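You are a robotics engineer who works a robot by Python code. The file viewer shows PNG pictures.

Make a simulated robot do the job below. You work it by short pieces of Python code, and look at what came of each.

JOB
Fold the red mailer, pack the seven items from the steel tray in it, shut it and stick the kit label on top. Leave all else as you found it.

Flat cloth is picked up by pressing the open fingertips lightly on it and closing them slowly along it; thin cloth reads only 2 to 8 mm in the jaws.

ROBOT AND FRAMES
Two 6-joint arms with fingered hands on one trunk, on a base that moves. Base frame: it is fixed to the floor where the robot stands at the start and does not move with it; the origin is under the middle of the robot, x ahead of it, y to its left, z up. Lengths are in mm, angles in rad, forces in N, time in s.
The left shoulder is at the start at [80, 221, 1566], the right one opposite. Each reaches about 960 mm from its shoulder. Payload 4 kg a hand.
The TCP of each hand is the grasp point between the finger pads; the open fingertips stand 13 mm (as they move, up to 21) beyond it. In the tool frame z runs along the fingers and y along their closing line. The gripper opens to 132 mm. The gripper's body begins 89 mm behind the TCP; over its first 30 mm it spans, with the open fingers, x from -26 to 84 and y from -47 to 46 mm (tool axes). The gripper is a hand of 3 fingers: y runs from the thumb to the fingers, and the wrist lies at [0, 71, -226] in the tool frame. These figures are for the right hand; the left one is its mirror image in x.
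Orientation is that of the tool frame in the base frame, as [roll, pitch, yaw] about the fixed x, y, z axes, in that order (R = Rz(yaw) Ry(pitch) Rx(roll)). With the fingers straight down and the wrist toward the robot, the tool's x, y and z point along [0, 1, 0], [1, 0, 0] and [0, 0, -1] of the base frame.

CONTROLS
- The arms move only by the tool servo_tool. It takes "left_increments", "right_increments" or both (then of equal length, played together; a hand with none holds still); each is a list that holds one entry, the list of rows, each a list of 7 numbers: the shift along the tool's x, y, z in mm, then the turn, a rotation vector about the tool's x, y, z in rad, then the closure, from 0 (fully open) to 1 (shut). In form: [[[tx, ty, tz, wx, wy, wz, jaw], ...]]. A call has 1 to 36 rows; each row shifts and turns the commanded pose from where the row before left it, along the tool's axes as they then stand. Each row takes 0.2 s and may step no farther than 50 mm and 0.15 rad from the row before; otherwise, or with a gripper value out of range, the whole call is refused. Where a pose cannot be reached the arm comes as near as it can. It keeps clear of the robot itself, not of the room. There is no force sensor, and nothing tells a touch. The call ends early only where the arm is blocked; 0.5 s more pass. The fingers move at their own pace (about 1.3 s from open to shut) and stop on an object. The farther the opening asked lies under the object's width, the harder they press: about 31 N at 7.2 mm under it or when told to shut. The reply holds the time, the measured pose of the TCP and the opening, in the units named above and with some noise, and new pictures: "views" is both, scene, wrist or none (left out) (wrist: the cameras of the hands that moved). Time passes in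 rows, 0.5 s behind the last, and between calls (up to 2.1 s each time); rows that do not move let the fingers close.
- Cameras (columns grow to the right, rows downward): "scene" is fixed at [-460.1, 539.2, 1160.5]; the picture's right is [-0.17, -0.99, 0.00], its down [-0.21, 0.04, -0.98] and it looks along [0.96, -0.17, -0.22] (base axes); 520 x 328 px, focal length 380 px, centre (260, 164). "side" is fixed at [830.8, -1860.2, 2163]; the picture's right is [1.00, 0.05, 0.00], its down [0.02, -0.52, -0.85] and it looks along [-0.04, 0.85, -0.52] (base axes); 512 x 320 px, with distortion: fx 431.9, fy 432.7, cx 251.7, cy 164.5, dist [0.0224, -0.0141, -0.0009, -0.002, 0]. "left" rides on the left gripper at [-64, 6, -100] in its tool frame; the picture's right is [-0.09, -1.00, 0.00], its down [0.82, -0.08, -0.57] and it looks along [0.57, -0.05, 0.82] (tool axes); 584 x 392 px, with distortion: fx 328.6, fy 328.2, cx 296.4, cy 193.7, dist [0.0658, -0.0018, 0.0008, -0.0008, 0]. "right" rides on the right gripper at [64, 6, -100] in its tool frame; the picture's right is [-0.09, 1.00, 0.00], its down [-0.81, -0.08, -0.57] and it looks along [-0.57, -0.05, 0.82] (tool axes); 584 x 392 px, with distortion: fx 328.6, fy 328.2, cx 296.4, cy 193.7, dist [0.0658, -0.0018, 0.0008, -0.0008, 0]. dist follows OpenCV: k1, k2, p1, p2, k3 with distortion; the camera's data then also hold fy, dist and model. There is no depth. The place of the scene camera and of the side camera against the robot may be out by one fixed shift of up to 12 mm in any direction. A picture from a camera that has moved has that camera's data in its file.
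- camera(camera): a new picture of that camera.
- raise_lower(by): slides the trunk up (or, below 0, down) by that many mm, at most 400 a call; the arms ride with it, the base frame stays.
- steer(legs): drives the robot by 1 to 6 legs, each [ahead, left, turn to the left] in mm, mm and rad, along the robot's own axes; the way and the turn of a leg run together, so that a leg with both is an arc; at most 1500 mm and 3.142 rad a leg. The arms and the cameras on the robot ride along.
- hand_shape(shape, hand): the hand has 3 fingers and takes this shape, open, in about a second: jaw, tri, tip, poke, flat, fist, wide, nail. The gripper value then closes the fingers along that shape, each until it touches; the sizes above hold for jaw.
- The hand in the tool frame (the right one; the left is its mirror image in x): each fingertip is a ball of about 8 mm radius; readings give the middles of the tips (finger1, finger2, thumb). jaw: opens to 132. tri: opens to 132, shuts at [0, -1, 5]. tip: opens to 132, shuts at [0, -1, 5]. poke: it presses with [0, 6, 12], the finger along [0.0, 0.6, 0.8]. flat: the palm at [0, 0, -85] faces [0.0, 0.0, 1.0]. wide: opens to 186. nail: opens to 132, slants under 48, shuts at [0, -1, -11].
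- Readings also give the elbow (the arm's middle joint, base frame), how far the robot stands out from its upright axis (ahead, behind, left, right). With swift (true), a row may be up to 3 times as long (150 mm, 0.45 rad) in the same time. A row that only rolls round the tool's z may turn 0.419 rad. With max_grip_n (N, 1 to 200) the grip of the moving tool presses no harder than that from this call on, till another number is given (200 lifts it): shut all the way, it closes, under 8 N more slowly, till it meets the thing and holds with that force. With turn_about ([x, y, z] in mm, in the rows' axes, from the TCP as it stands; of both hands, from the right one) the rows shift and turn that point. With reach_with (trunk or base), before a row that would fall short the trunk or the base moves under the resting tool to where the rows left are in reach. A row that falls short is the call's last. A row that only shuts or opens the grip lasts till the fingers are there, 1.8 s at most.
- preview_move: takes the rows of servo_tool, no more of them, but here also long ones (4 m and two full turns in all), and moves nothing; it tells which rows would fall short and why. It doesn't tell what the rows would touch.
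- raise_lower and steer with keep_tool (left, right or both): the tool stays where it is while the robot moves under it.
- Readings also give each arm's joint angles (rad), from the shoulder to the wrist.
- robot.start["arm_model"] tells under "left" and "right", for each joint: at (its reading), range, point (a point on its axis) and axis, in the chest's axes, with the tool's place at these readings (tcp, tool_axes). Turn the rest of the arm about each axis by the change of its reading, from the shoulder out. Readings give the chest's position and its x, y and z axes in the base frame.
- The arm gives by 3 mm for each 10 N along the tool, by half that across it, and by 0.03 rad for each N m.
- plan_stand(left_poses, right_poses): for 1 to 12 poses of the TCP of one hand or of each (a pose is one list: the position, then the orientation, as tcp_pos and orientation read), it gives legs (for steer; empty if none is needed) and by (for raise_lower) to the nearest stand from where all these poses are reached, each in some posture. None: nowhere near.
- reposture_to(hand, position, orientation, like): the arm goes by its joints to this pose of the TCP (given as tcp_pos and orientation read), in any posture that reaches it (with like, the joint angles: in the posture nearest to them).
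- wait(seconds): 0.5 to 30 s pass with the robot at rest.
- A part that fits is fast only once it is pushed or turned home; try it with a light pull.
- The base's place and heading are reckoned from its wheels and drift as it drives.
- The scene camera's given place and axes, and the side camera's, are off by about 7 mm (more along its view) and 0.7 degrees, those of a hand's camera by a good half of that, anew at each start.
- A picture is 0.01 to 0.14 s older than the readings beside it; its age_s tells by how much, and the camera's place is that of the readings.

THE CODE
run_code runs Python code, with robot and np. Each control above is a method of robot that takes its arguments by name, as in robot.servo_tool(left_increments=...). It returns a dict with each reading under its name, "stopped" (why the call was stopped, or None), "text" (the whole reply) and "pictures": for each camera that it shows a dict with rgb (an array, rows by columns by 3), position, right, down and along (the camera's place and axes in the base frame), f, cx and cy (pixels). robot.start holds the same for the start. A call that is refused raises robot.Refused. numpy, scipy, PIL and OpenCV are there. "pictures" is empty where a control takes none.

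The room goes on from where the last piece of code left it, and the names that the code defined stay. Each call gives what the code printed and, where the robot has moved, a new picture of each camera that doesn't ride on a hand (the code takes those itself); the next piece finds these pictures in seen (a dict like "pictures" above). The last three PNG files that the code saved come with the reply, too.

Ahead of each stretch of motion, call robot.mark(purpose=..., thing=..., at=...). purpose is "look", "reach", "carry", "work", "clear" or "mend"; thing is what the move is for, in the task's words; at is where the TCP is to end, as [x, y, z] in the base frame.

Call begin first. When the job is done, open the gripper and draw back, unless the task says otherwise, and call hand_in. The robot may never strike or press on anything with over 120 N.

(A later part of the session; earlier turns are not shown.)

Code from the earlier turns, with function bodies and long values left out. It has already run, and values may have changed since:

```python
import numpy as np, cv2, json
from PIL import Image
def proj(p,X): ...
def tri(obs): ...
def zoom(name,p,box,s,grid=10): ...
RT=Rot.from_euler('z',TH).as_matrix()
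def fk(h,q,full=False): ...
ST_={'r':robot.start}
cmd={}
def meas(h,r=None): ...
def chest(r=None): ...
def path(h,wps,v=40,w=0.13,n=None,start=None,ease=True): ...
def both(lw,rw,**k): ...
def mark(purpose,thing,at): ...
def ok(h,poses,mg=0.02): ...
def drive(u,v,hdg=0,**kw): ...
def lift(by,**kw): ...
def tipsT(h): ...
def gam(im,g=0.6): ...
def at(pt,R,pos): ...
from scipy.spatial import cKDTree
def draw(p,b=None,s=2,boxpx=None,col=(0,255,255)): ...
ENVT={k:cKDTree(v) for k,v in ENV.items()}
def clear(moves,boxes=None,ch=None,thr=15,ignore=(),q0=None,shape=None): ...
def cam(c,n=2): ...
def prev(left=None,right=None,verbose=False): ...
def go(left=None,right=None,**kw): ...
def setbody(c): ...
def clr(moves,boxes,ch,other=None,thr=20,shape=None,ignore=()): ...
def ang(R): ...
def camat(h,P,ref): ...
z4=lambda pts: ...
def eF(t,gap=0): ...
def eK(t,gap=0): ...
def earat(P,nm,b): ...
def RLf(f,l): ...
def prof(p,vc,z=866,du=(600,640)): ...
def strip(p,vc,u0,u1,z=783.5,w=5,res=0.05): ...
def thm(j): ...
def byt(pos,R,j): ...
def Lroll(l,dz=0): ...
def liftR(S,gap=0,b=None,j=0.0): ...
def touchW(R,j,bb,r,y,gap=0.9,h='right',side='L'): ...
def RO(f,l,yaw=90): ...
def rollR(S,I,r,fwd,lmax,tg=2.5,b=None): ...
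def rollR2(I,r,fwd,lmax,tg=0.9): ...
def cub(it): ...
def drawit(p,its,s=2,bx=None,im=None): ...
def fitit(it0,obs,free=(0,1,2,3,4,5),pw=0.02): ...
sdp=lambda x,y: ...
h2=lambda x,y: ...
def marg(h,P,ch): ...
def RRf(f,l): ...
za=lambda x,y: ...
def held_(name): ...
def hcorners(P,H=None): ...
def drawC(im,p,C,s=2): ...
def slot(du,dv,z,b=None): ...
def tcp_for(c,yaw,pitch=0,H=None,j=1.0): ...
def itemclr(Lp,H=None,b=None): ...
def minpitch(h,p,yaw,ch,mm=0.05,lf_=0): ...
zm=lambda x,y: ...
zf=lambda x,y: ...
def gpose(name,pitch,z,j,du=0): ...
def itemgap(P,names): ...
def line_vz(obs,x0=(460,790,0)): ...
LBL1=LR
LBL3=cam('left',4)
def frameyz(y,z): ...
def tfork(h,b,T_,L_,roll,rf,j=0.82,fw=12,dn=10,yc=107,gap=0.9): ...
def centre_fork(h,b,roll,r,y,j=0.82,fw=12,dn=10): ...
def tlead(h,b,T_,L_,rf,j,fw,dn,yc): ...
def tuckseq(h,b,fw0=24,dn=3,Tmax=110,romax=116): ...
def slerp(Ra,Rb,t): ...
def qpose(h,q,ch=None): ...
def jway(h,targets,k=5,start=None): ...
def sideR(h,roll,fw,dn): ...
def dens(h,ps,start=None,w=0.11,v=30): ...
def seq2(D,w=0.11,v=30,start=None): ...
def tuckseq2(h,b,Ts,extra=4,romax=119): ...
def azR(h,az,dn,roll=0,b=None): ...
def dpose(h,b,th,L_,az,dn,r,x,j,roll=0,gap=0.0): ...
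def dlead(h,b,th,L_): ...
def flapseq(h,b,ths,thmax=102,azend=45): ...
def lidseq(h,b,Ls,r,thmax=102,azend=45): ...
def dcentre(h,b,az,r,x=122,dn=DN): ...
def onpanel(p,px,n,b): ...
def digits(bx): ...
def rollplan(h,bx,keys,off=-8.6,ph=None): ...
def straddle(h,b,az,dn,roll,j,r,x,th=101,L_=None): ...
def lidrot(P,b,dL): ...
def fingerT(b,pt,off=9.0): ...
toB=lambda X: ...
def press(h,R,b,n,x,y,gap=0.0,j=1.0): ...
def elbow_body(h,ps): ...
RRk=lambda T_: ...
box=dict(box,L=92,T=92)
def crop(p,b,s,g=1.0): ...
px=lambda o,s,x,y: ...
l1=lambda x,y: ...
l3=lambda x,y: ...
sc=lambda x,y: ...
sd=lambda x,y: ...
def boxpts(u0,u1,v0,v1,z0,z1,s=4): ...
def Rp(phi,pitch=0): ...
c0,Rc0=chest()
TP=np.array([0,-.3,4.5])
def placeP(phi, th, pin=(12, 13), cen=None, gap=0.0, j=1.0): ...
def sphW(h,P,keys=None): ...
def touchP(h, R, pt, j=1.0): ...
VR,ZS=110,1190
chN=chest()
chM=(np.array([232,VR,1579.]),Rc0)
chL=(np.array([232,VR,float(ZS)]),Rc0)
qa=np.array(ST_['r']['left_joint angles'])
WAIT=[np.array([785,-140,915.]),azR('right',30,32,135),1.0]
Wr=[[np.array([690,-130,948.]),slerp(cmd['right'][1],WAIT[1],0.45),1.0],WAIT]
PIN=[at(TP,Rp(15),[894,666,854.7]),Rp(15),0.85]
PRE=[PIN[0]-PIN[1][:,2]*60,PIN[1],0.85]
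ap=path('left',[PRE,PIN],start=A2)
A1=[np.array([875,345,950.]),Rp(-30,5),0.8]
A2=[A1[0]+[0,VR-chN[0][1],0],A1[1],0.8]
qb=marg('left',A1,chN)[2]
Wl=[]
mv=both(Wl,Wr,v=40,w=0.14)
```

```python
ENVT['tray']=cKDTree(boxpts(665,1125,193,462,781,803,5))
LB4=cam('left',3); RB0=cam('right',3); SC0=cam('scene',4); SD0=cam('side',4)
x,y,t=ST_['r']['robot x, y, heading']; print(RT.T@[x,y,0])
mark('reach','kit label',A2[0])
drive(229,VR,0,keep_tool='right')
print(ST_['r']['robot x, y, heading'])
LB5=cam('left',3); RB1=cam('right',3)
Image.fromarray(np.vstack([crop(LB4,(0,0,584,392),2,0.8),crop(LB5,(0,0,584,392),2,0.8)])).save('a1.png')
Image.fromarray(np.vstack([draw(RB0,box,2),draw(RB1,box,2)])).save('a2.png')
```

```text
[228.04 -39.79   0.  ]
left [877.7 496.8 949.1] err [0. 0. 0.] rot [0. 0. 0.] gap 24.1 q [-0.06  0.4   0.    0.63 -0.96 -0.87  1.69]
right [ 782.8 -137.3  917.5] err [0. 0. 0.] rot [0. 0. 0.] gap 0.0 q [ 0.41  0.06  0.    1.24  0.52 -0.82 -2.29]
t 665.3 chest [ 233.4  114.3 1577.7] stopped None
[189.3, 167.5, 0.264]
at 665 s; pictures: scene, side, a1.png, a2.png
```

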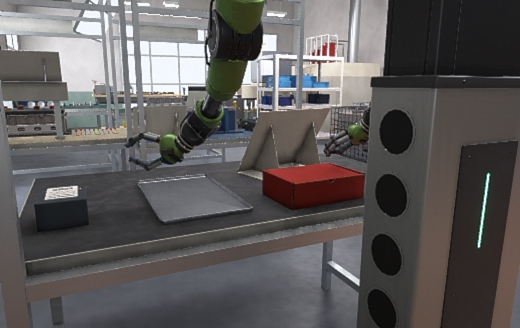

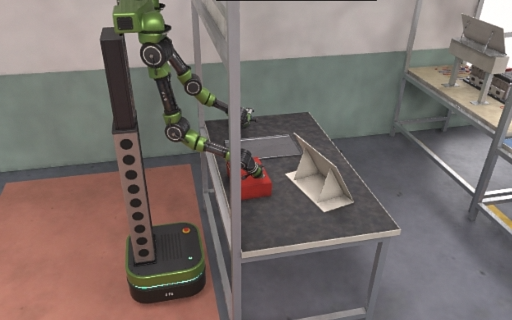

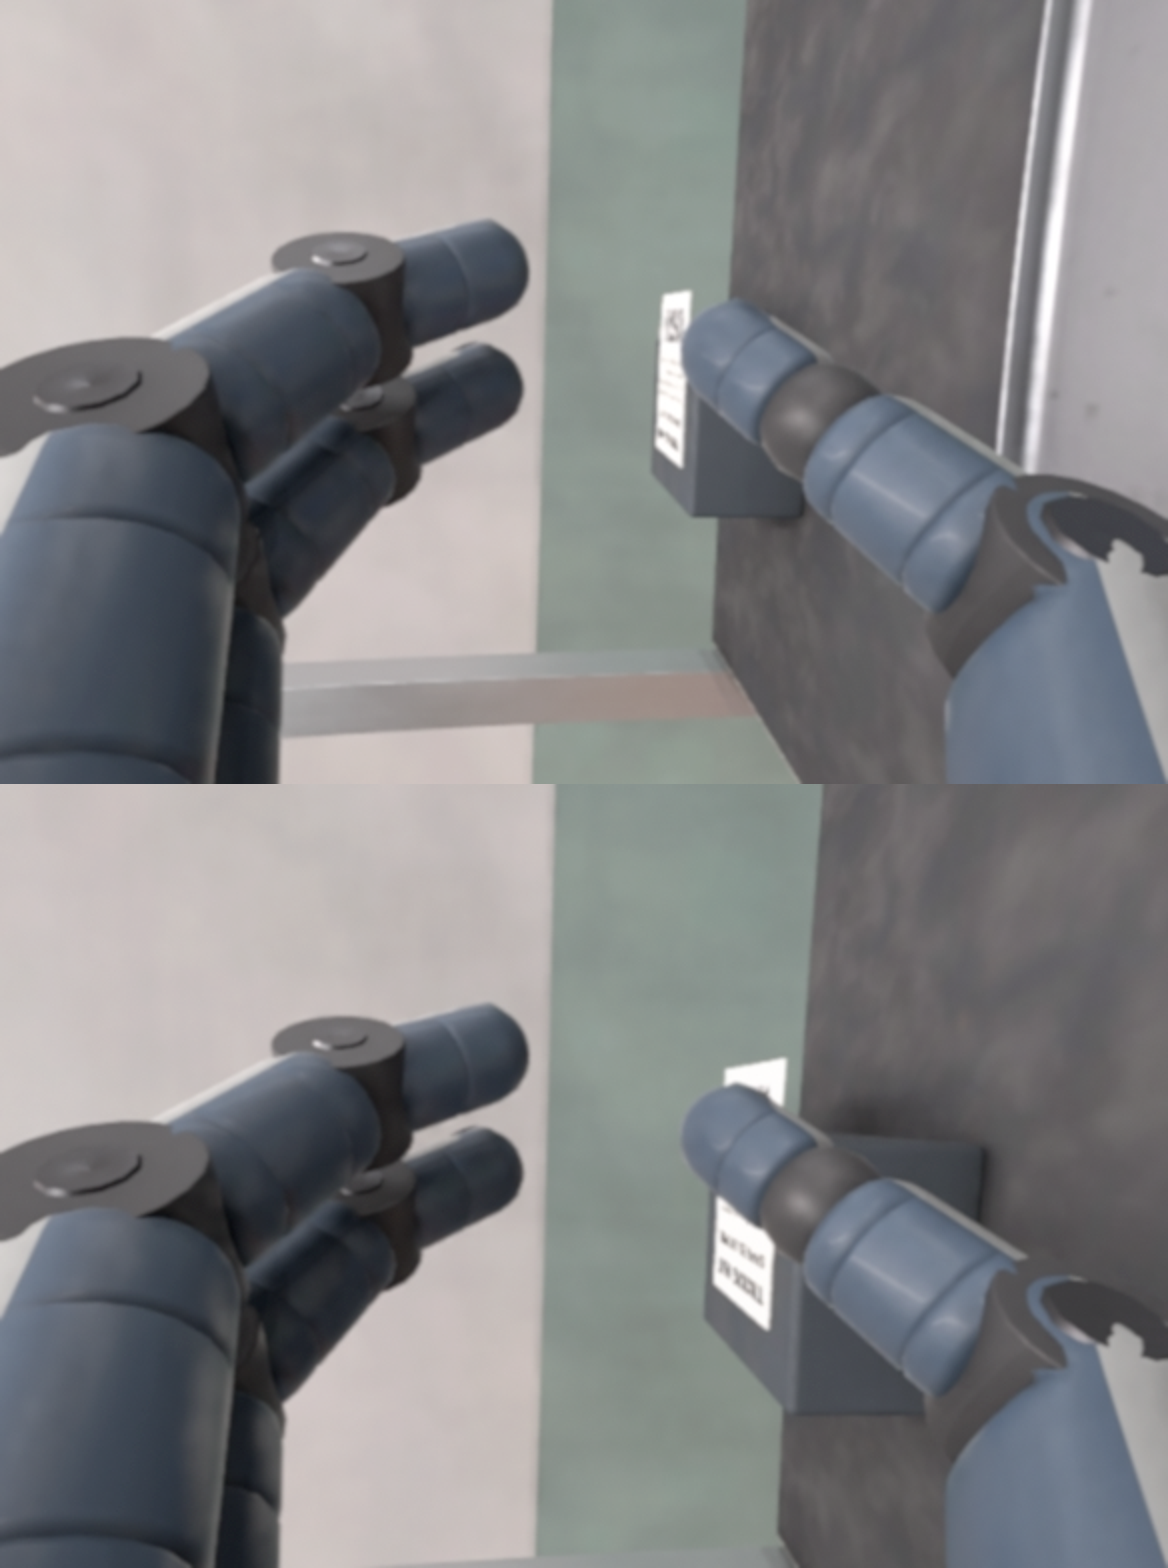

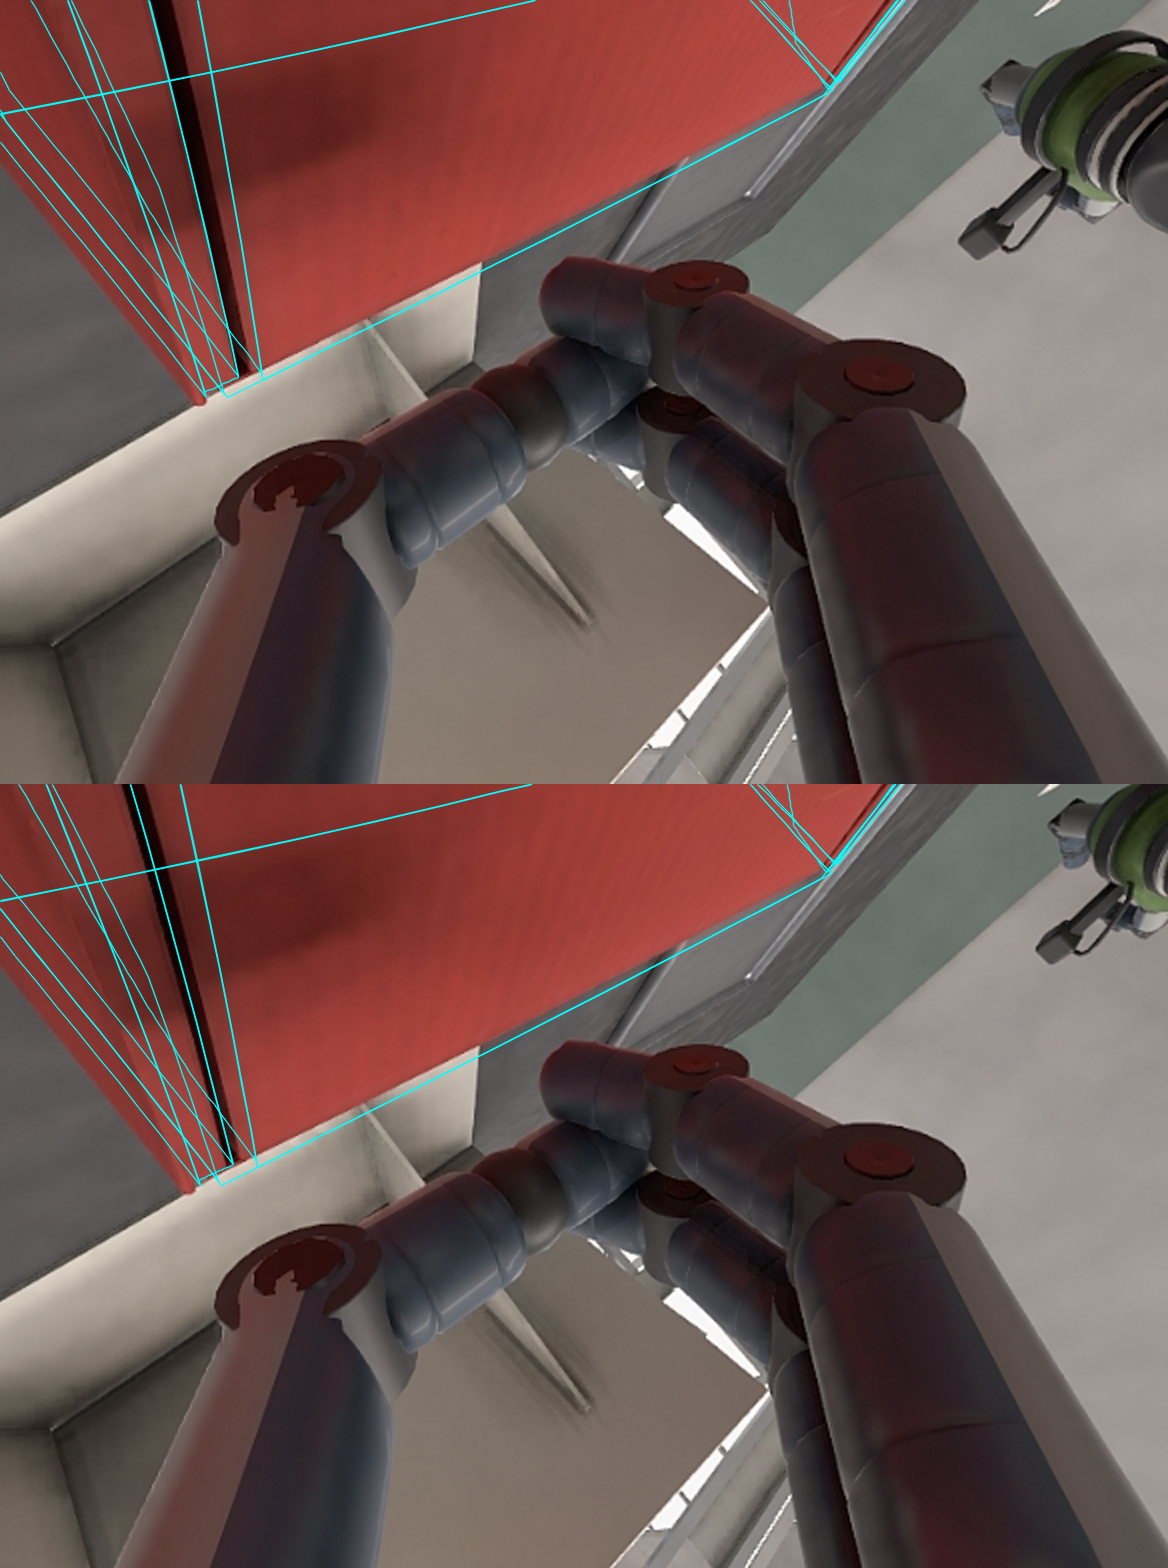

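```python
setbody(chest()[0]); c1,Rc1=chest()
for z in (1450,1320,1190):
    clr({h:[cmd[h]] for h in cmd},[box],(np.array([c1[0],c1[1],z]),Rc1),thr=70,ignore=('L','DL','SL','sL','IL','KL','K','KR','FL','F','T'))
mark('reach','kit label',cmd['left'][0])
lift(1190-c1[2],keep_tool='both')
LB6=cam('left',3)
for nm,p in (('LB4',LB4),('LB5',LB5),('LB6',LB6)):
    print(nm,[ (proj(p,np.array(X))*2+.5).round() for X in ((907,652,854.7),(907,731,854.7),(792,652,854.7),(792,731,854.7))])
zoom('a1.png',LB6,(320,110,500,330),6)
```

```text
{'left': ('miss 0.0 margin 0.80', [-0.06, 0.22, 0.0, 1.3, -0.74, -1.21, 1.27]), 'right': ('miss 0.0 margin 0.83', [0.41, 0.01, 0.0, 1.69, 0.41, -1.18, -2.09])}

{'left': ('miss 0.0 margin 0.51', [-0.06, 0.24, 0.0, 1.66, -0.69, -1.5, 1.01]), 'right': ('miss 0.0 margin 0.48', [0.41, 0.08, 0.0, 1.99, 0.37, -1.52, -1.94])}
l.fore-table 68@0 | l.elbow-bar 69@0
{'left': ('miss 0.0 margin 0.24', [-0.06, 0.37, 0.0, 1.88, -0.7, -1.77, 0.79]), 'right': ('miss 0.0 margin 0.13', [0.41, 0.28, 0.0, 2.18, 0.39, -1.88, -1.8])}
left [876.7 495.8 948.7] err [0. 0. 0.] rot [0. 0. 0.] gap 24.2 q [-0.06  0.36  0.    1.9  -0.7  -1.77  0.78]
right [ 783.5 -138.3  918. ] err [0. 0. 0.] rot [0. 0. 0.] gap 0.0 q [ 0.41  0.27  0.    2.19  0.39 -1.88 -1.79]
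t 671.5 chest [ 230.   111.2 1190.9] stopped None
LB4 [array([692., 290.]), array([664., 295.]), array([683., 468.]), array([657., 445.])]
LB5 [array([786., 276.]), array([724., 288.]), array([770., 550.]), array([713., 501.])]
LB6 [array([786., 272.]), array([724., 284.]), array([770., 546.]), array([714., 498.])]
at 672 s; pictures: scene, side, a1.png
```

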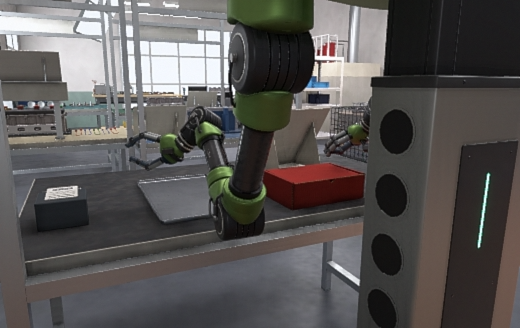

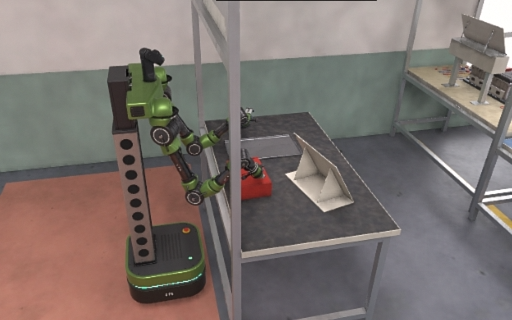

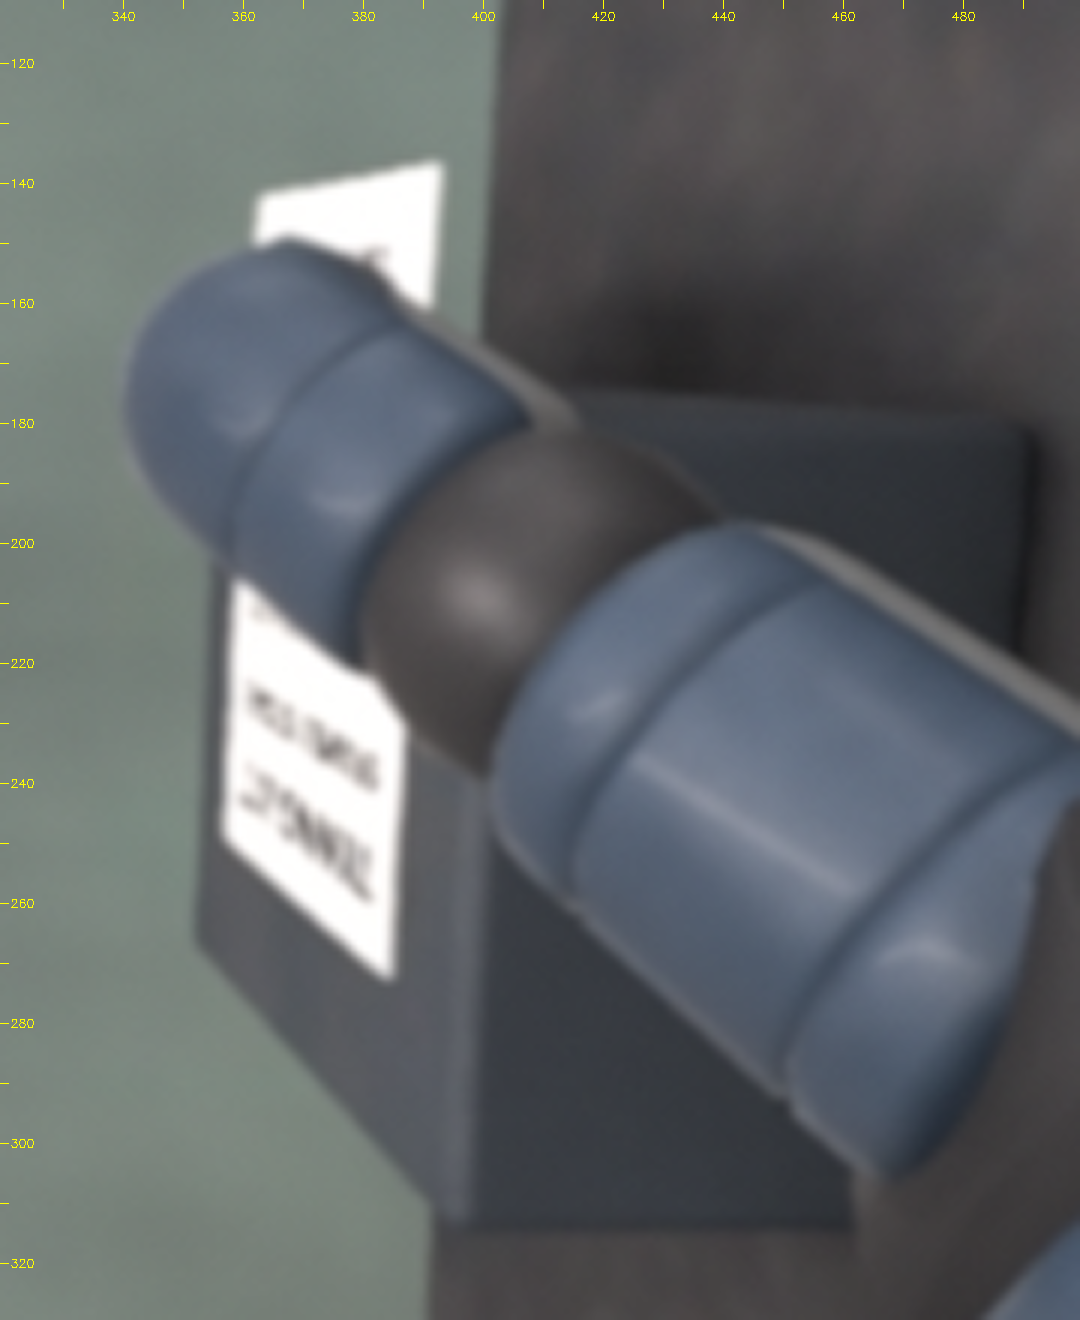

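```python
PIN=[at(TP,Rp(16),[893.5,665,854.7]),Rp(16),0.86]; PRE=[PIN[0]-PIN[1][:,2]*32,PIN[1],0.86]
MID=[PIN[0]-PIN[1][:,2]*70+[-4,0,22],Rp(6,1),0.84]
ap=path('left',[MID,PRE],v=35)
IG=('L','DL','SL','sL','IL','KL','K','KR','FL','F','T')
clear(dict(left=ap+path('left',[PIN],start=PRE,v=10)),[box],thr=40,ignore=IG)
mark('reach','kit label',PIN[0])
go(left=ap)
LB7=cam('left',4)
def drawpts(p,segs,s=2,box_=None,g=0.7):
    b=box_ or (0,0,p['rgb'].shape[1],p['rgb'].shape[0]); im=crop(p,b,s,g).copy()
    for S,c in segs:
        q=np.array([(proj(p,np.array(X,float))+.5-b[:2])*s for X in S])
        cv2.polylines(im,[np.round(q*16).astype(np.int32)],True,c,1,cv2.LINE_AA,4)
    return im
LQ=[(907,652,854.7),(907,731,854.7),(792,731,854.7),(792,652,854.7)]
BQ=[(873,632,852),(873,750,852),(873,750,780.5),(873,632,780.5)]
Image.fromarray(np.vstack([crop(LB7,(200,40,440,240),5,0.7),drawpts(LB7,[(LQ,(0,255,255)),(BQ,(255,255,0))],5,(200,40,440,240))])).save('a1.png')
```

```text
l.thtip-disp 7@12 | l.f2tip-disp 10@10 | l.th-table 11@12 | l.th-disp 14@12 | l.f1tip-disp 20@12 | l.palm-tray 23@6 | l.f2-disp 24@11 | l.palm-table 24@7 | l.f1-disp 33@12
{'left': ('miss 0.0 margin 0.26', [0.17, 0.95, 0.0, 0.51, -0.87, -1.58, 1.73])}
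{"left joints allow a turn about the tool's z of": [0.0, -1.396]}
left [903.4 632.6 856. ] err [-0.2  2.7  1. ] rot [-0.2  0.1 -0.2] gap 20.4 q [ 0.12  0.92  0.    0.57 -0.86 -1.64  1.73]
right [ 783.4 -138.1  917.7] err [-0.   0.2 -0.3] rot [-0.  -0.1  0. ] gap 0.0 q [ 0.41  0.27  0.    2.19  0.39 -1.88 -1.79]
t 674.6 chest [ 230.7  111.6 1191. ] stopped None
at 675 s; pictures: scene, side, a1.png
```

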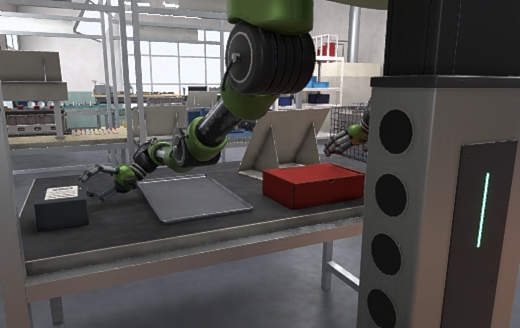

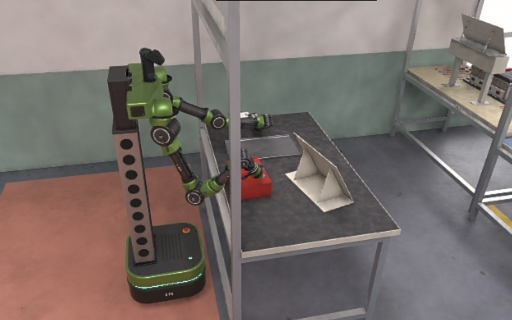

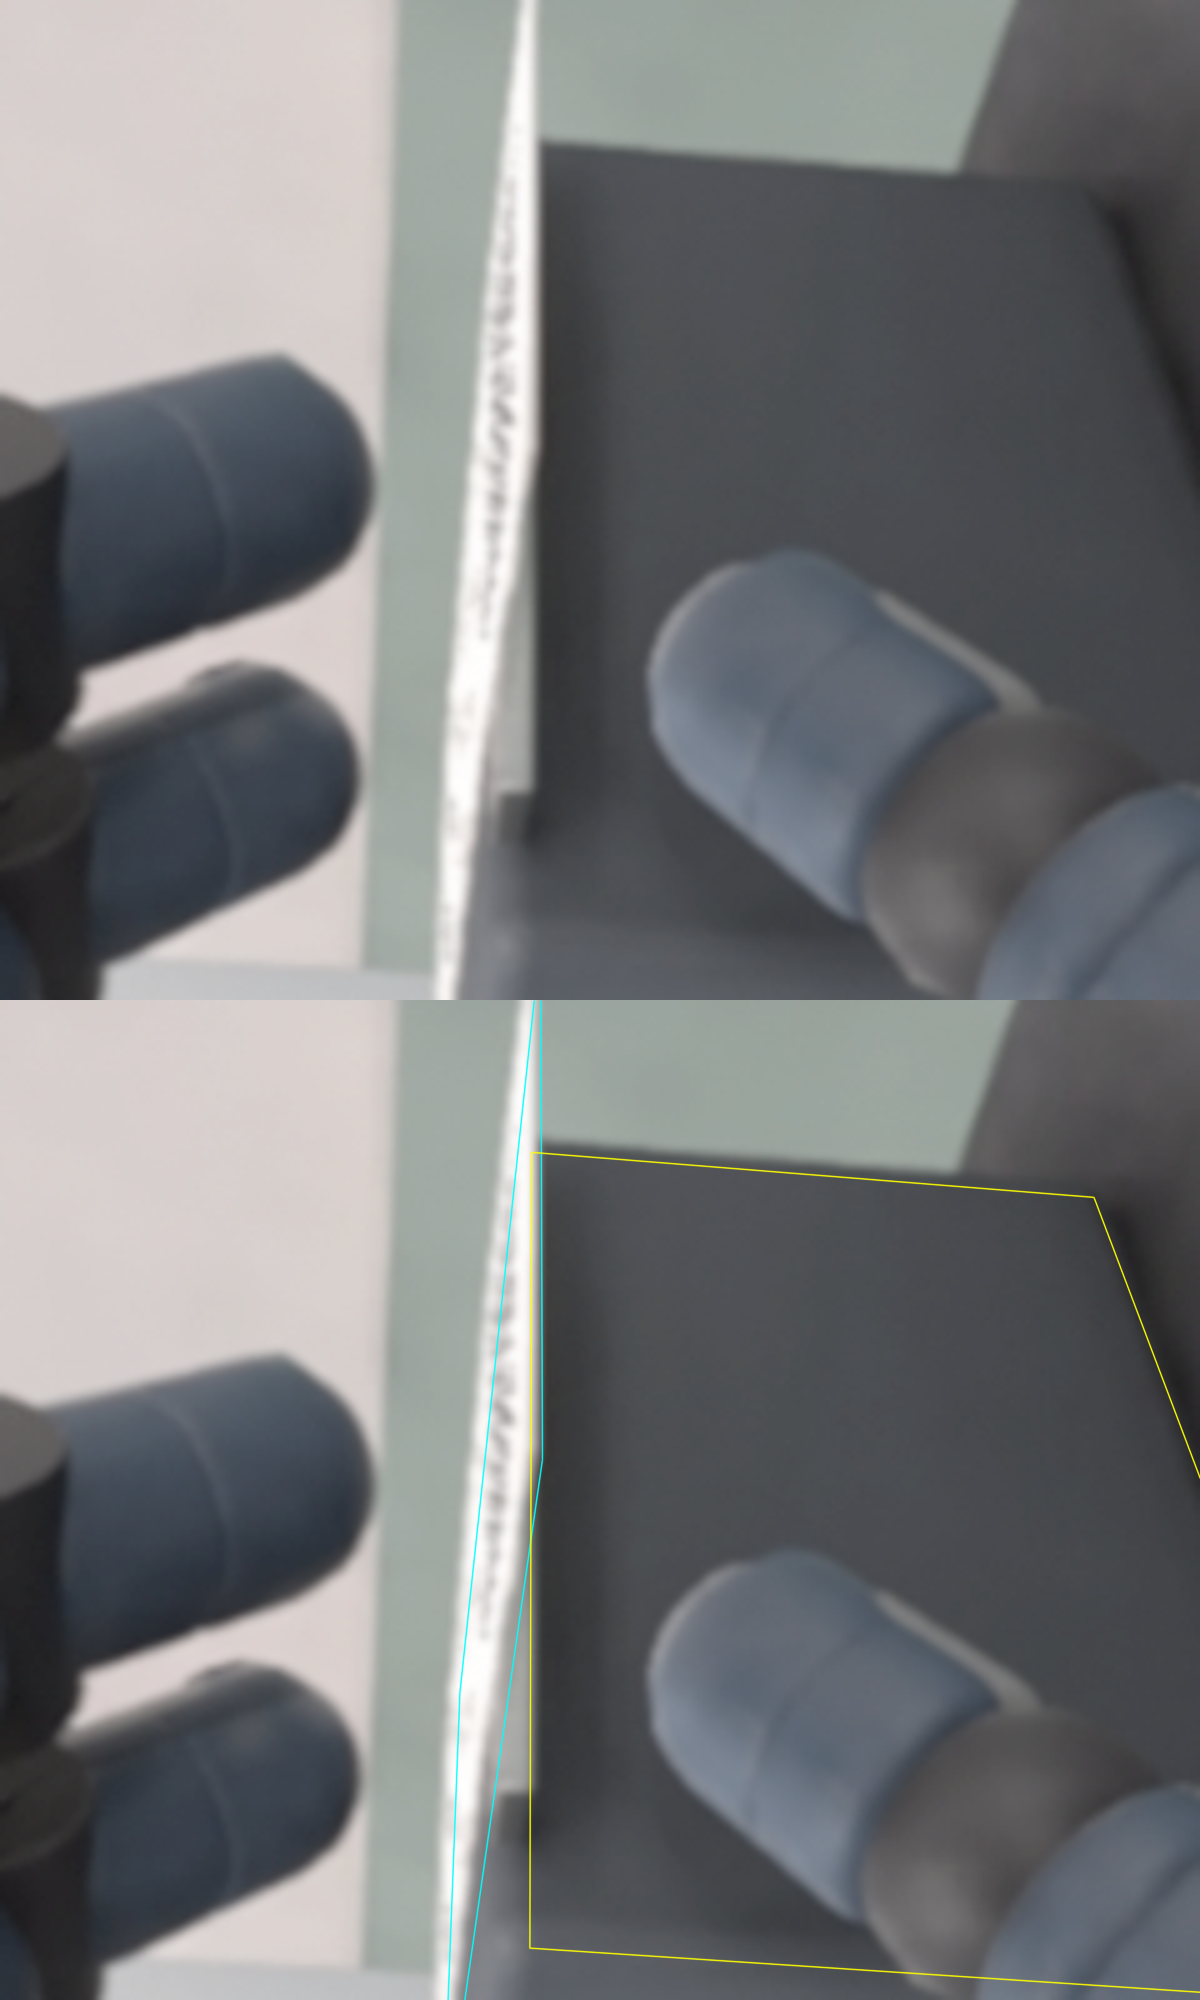

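```python
l7=lambda x,y:px((200,40),5,x,y)
print('bar far corner',tri([(LBL1,l1(298,462)),(LB7,l7(533,790))]),tri([(LBL3,l3(277,1132)),(LB7,l7(533,790))]))
print('label corner',tri([(LB6,np.array([393,136.3])),(LB7,l7(540,450))]),tri([(LBL3,l3(163,1150)),(LB7,l7(540,450))]))
print('block corner',tri([(LBL1,l1(345,436)),(LB7,l7(520,935))]))
zoom('a1.png',dict(rgb=gam(LB7['rgb'],0.5)),(270,150,340,240),12)
print(tipsT('left'))
# where the tips will be
for t in ((-12,8.5,5),(12,8.5,5),(0,-9,4)): print((PIN[0]+PIN[1]@np.array(t)).round(1))
for t in ST_['r']['left_fingertips']:
    p,R=meas('left'); print((proj(LB7,p+R@np.array(t))+.5-[200,40])*5)
```

```text
bar far corner (array([882.93, 641.22, 853.93]), [array([ 0.7, -1.7]), array([-2.9, -1.7])]) (array([882.55, 641.26, 853.53]), [array([ 0.4, -1.2]), array([-2. , -1.1])])
label corner (array([906.69, 653.03, 854.39]), [array([-0.6, -0.2]), array([1.1, 0.7])]) (array([907.13, 652.75, 854.74]), [array([-0.1,  0.2]), array([0.3, 0.2])])
block corner (array([873.57, 632.88, 852.97]), [array([ 0.1, -0.2]), array([-0.4, -0.2])])
[[914.02 641.38 873.56]
 [890.69 633.86 873.01]
 [902.11 635.1  836.99]]
[904.9 668.8 863.5]
[881.8 662.2 863.5]
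[893.6 664.5 846. ]
[263.44 461.11]
[267.52 777.25]
[790.35 695.48]
at 675 s; pictures: a1.png
```

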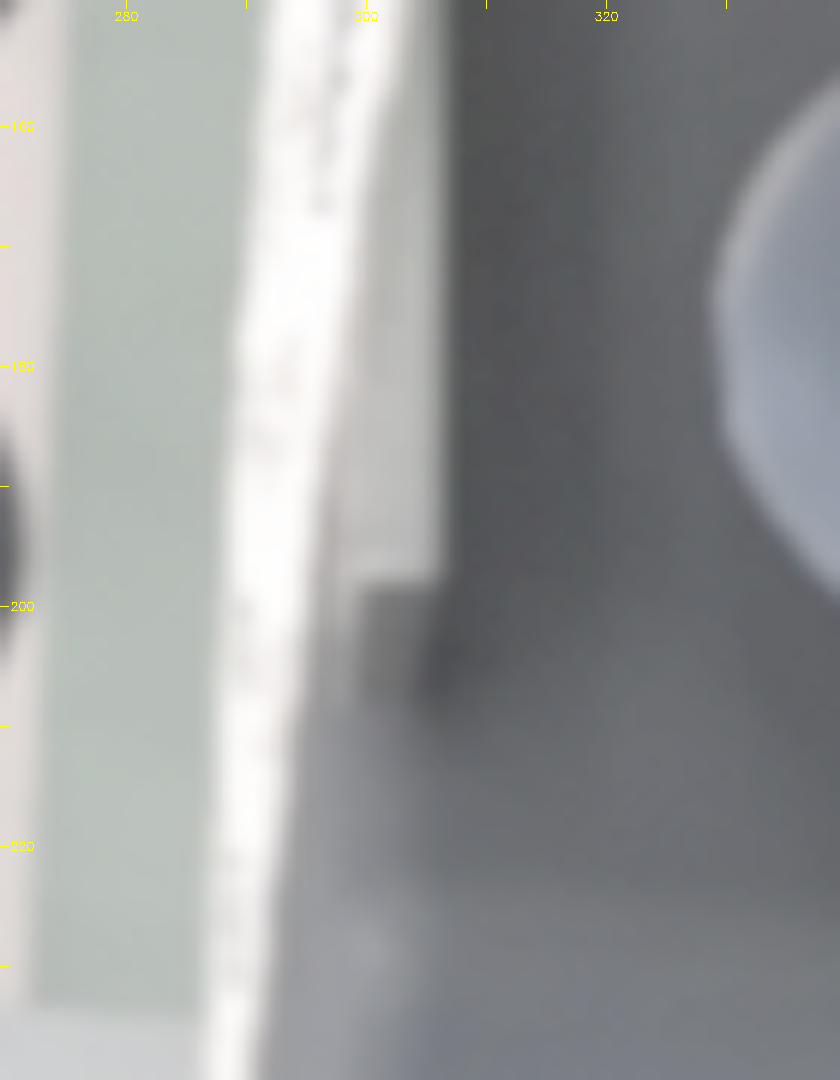

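```python
PIN=[at(TP,Rp(16),[892.3,663.5,854.1]),Rp(16),0.86]
mark('reach','kit label',PIN[0])
go(left=path('left',[PIN],v=14),max_grip_n=10)
LB8=cam('left',2); T8=tipsT('left'); print(T8)
assert abs(T8[2,0]-892)<1.8 and abs((T8[:2,2].mean()+T8[2,2])/2-854.5)<1.6
go(left=[[PIN[0],PIN[1],1.0]],max_grip_n=10)
LB9=cam('left',3); print(tipsT('left'),ST_['r']['left_fingertips'])
Image.fromarray(np.vstack([crop(p,(180,40,440,300),4,0.7) for p in (LB8,LB9)])).save('a1.png')
Image.fromarray(crop(cam('scene',4),(20,160,130,245),10,0.7)).save('a2.png')
```

```text
{"left joints allow a turn about the tool's z of": [0.175, -1.396]}
left [893.  659.5 855. ] err [-0.6  0.4  0.6] rot [-0.2  0.1 -0.2] gap 20.4 q [ 0.17  0.88  0.    0.65 -0.86 -1.62  1.68]
right [ 783.4 -138.1  917.6] err [-0.   0.2 -0.4] rot [-0.  -0.1  0. ] gap 0.0 q [ 0.41  0.27  0.    2.19  0.39 -1.88 -1.79]
t 675.9 chest [ 232.3  113.4 1192.2] stopped None
[[903.61 668.34 872.56]
 [880.29 660.79 872.01]
 [891.71 662.04 835.99]]
{"left joints allow a turn about the tool's z of": [0.175, -1.396]}
left [893.  661.7 856. ] err [-0.5  2.5  1.6] rot [-0.2  0.1 -0. ] gap 0.0 q [ 0.17  0.88  0.    0.65 -0.86 -1.62  1.68]
right [ 783.7 -136.8  916.8] err [ 0.2  1.5 -1.2] rot [-0.  -0.1  0. ] gap 0.0 q [ 0.41  0.27  0.    2.19  0.39 -1.88 -1.79]
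t 677.3 chest [ 232.1  113.7 1192.2] stopped None
[[903.58 669.32 862.45]
 [879.76 663.12 861.42]
 [892.   664.19 849.19]] [[-12.2, 6.5, 4.4], [12.4, 5.4, 5.0], [0.3, -6.8, 2.7]]
at 677 s; pictures: scene, side, a2.png
```

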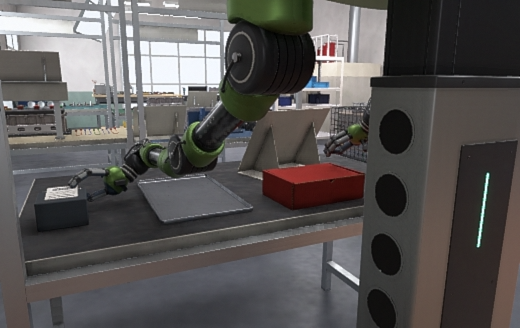

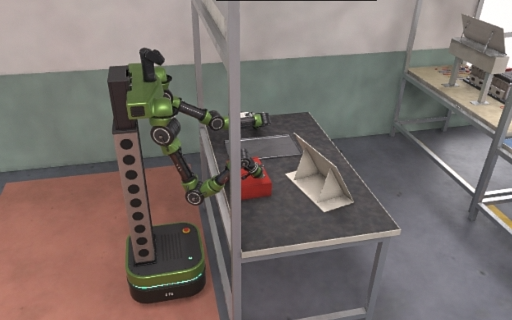

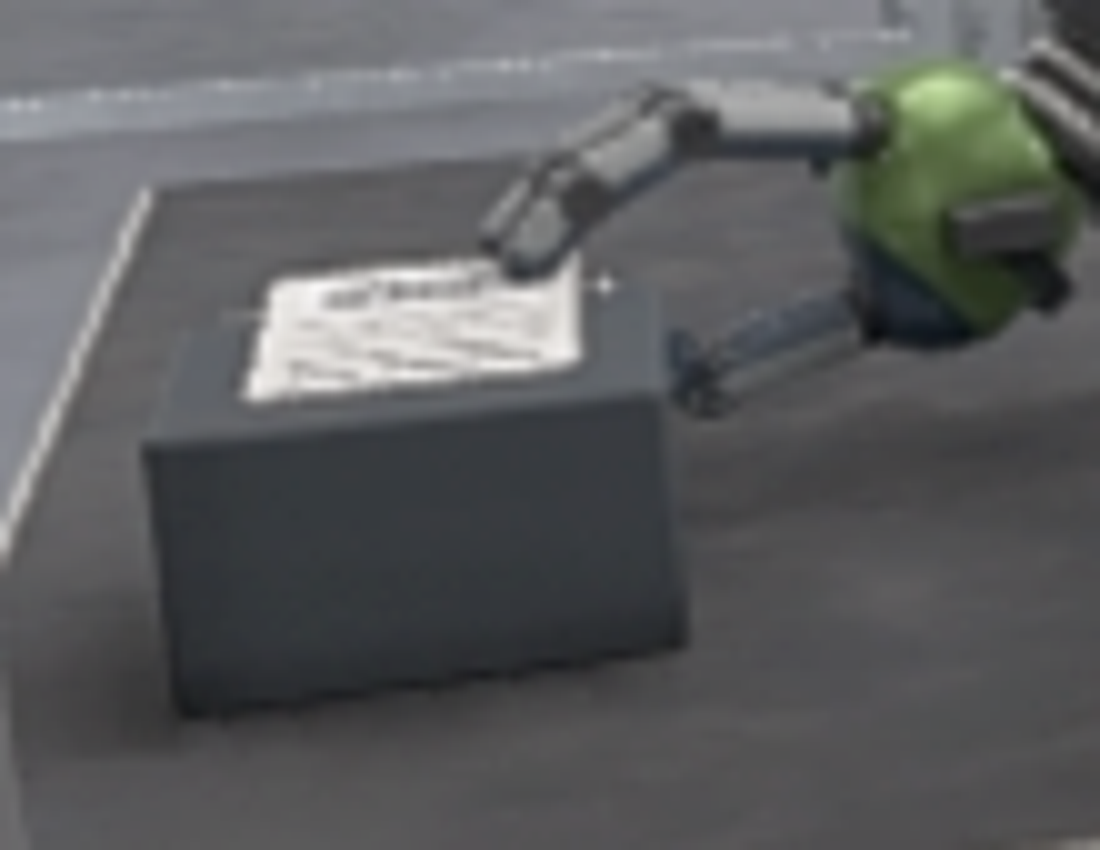

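```python
Image.fromarray(np.hstack([crop(p,(200,40,400,300),4,0.7) for p in (LB8,LB9)])).save('b1.png')
r=robot.camera(camera='left'); print(r['left_fingertips'] if 'left_fingertips' in r else r.keys())
```

```text
dict_keys(['stopped', 'text', 'taken', 'pictures'])
at 677 s; pictures: b1.png
```

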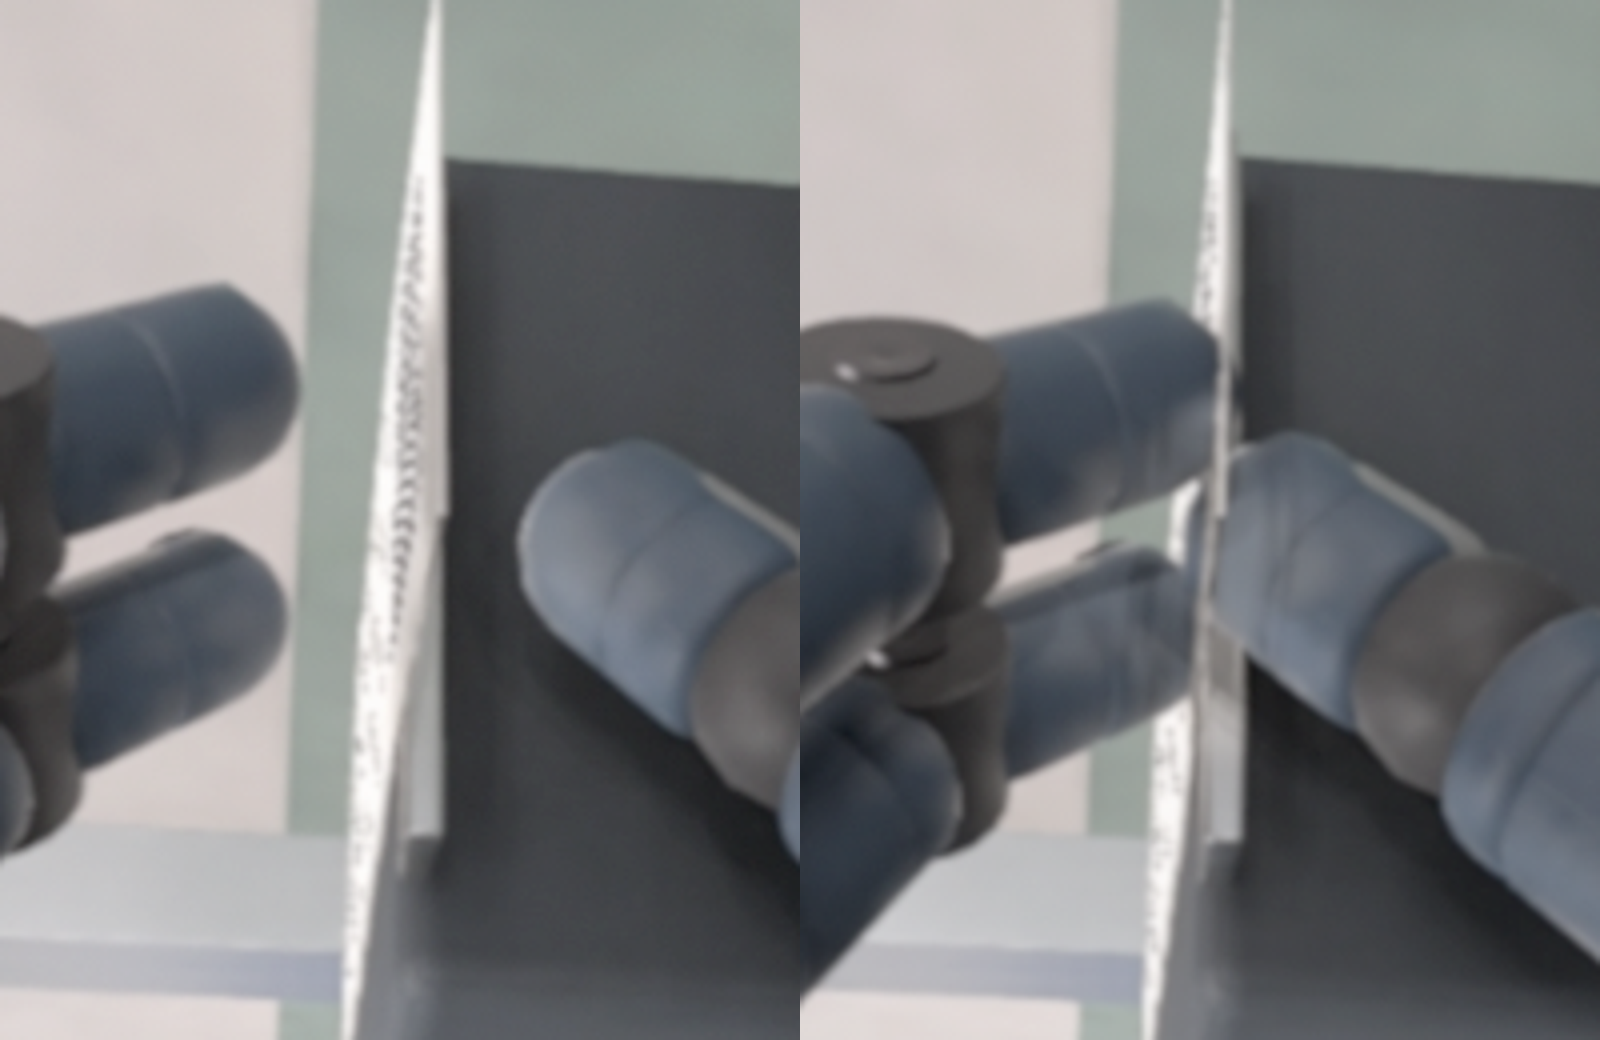

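```python
LB10=cam('left',2)
p=cmd['left'][0].copy()
mark('carry','kit label',p+[3,-2,14])
go(left=path('left',[[p+[3,-2,14],None,None]],v=4))
LB11=cam('left',3); print(tipsT('left'),ST_['r']['left_fingertips'])
Image.fromarray(np.hstack([crop(p,(180,0,420,392),3,0.7) for p in (LB10,LB11)])).save('b1.png')
Image.fromarray(np.vstack([crop(cam('scene',4),(20,160,130,245),8,0.7),crop(cam('side',4),(220,95,275,135),16,0.7)])).save('b2.png')
```

```text
{"left joints allow a turn about the tool's z of": [0.175, -1.396]}
left [896.9 655.9 869.9] err [ 0.4 -1.3  1.5] rot [-0.2 -0.  -0.1] gap 0.0 q [ 0.16  0.88  0.    0.68 -0.87 -1.66  1.65]
right [ 783.6 -137.3  916.8] err [ 0.2  1.  -1.2] rot [-0.   0.1  0.1] gap 0.0 q [ 0.41  0.27  0.    2.19  0.39 -1.88 -1.79]
t 678.7 chest [ 232.2  113.3 1192.2] stopped None
[[907.45 663.47 876.37]
 [883.63 657.29 875.29]
 [895.9  658.35 863.09]] [[-12.2, 6.5, 4.4], [12.4, 5.4, 5.0], [0.3, -6.8, 2.7]]
at 679 s; pictures: scene, side, b1.png, b2.png
```

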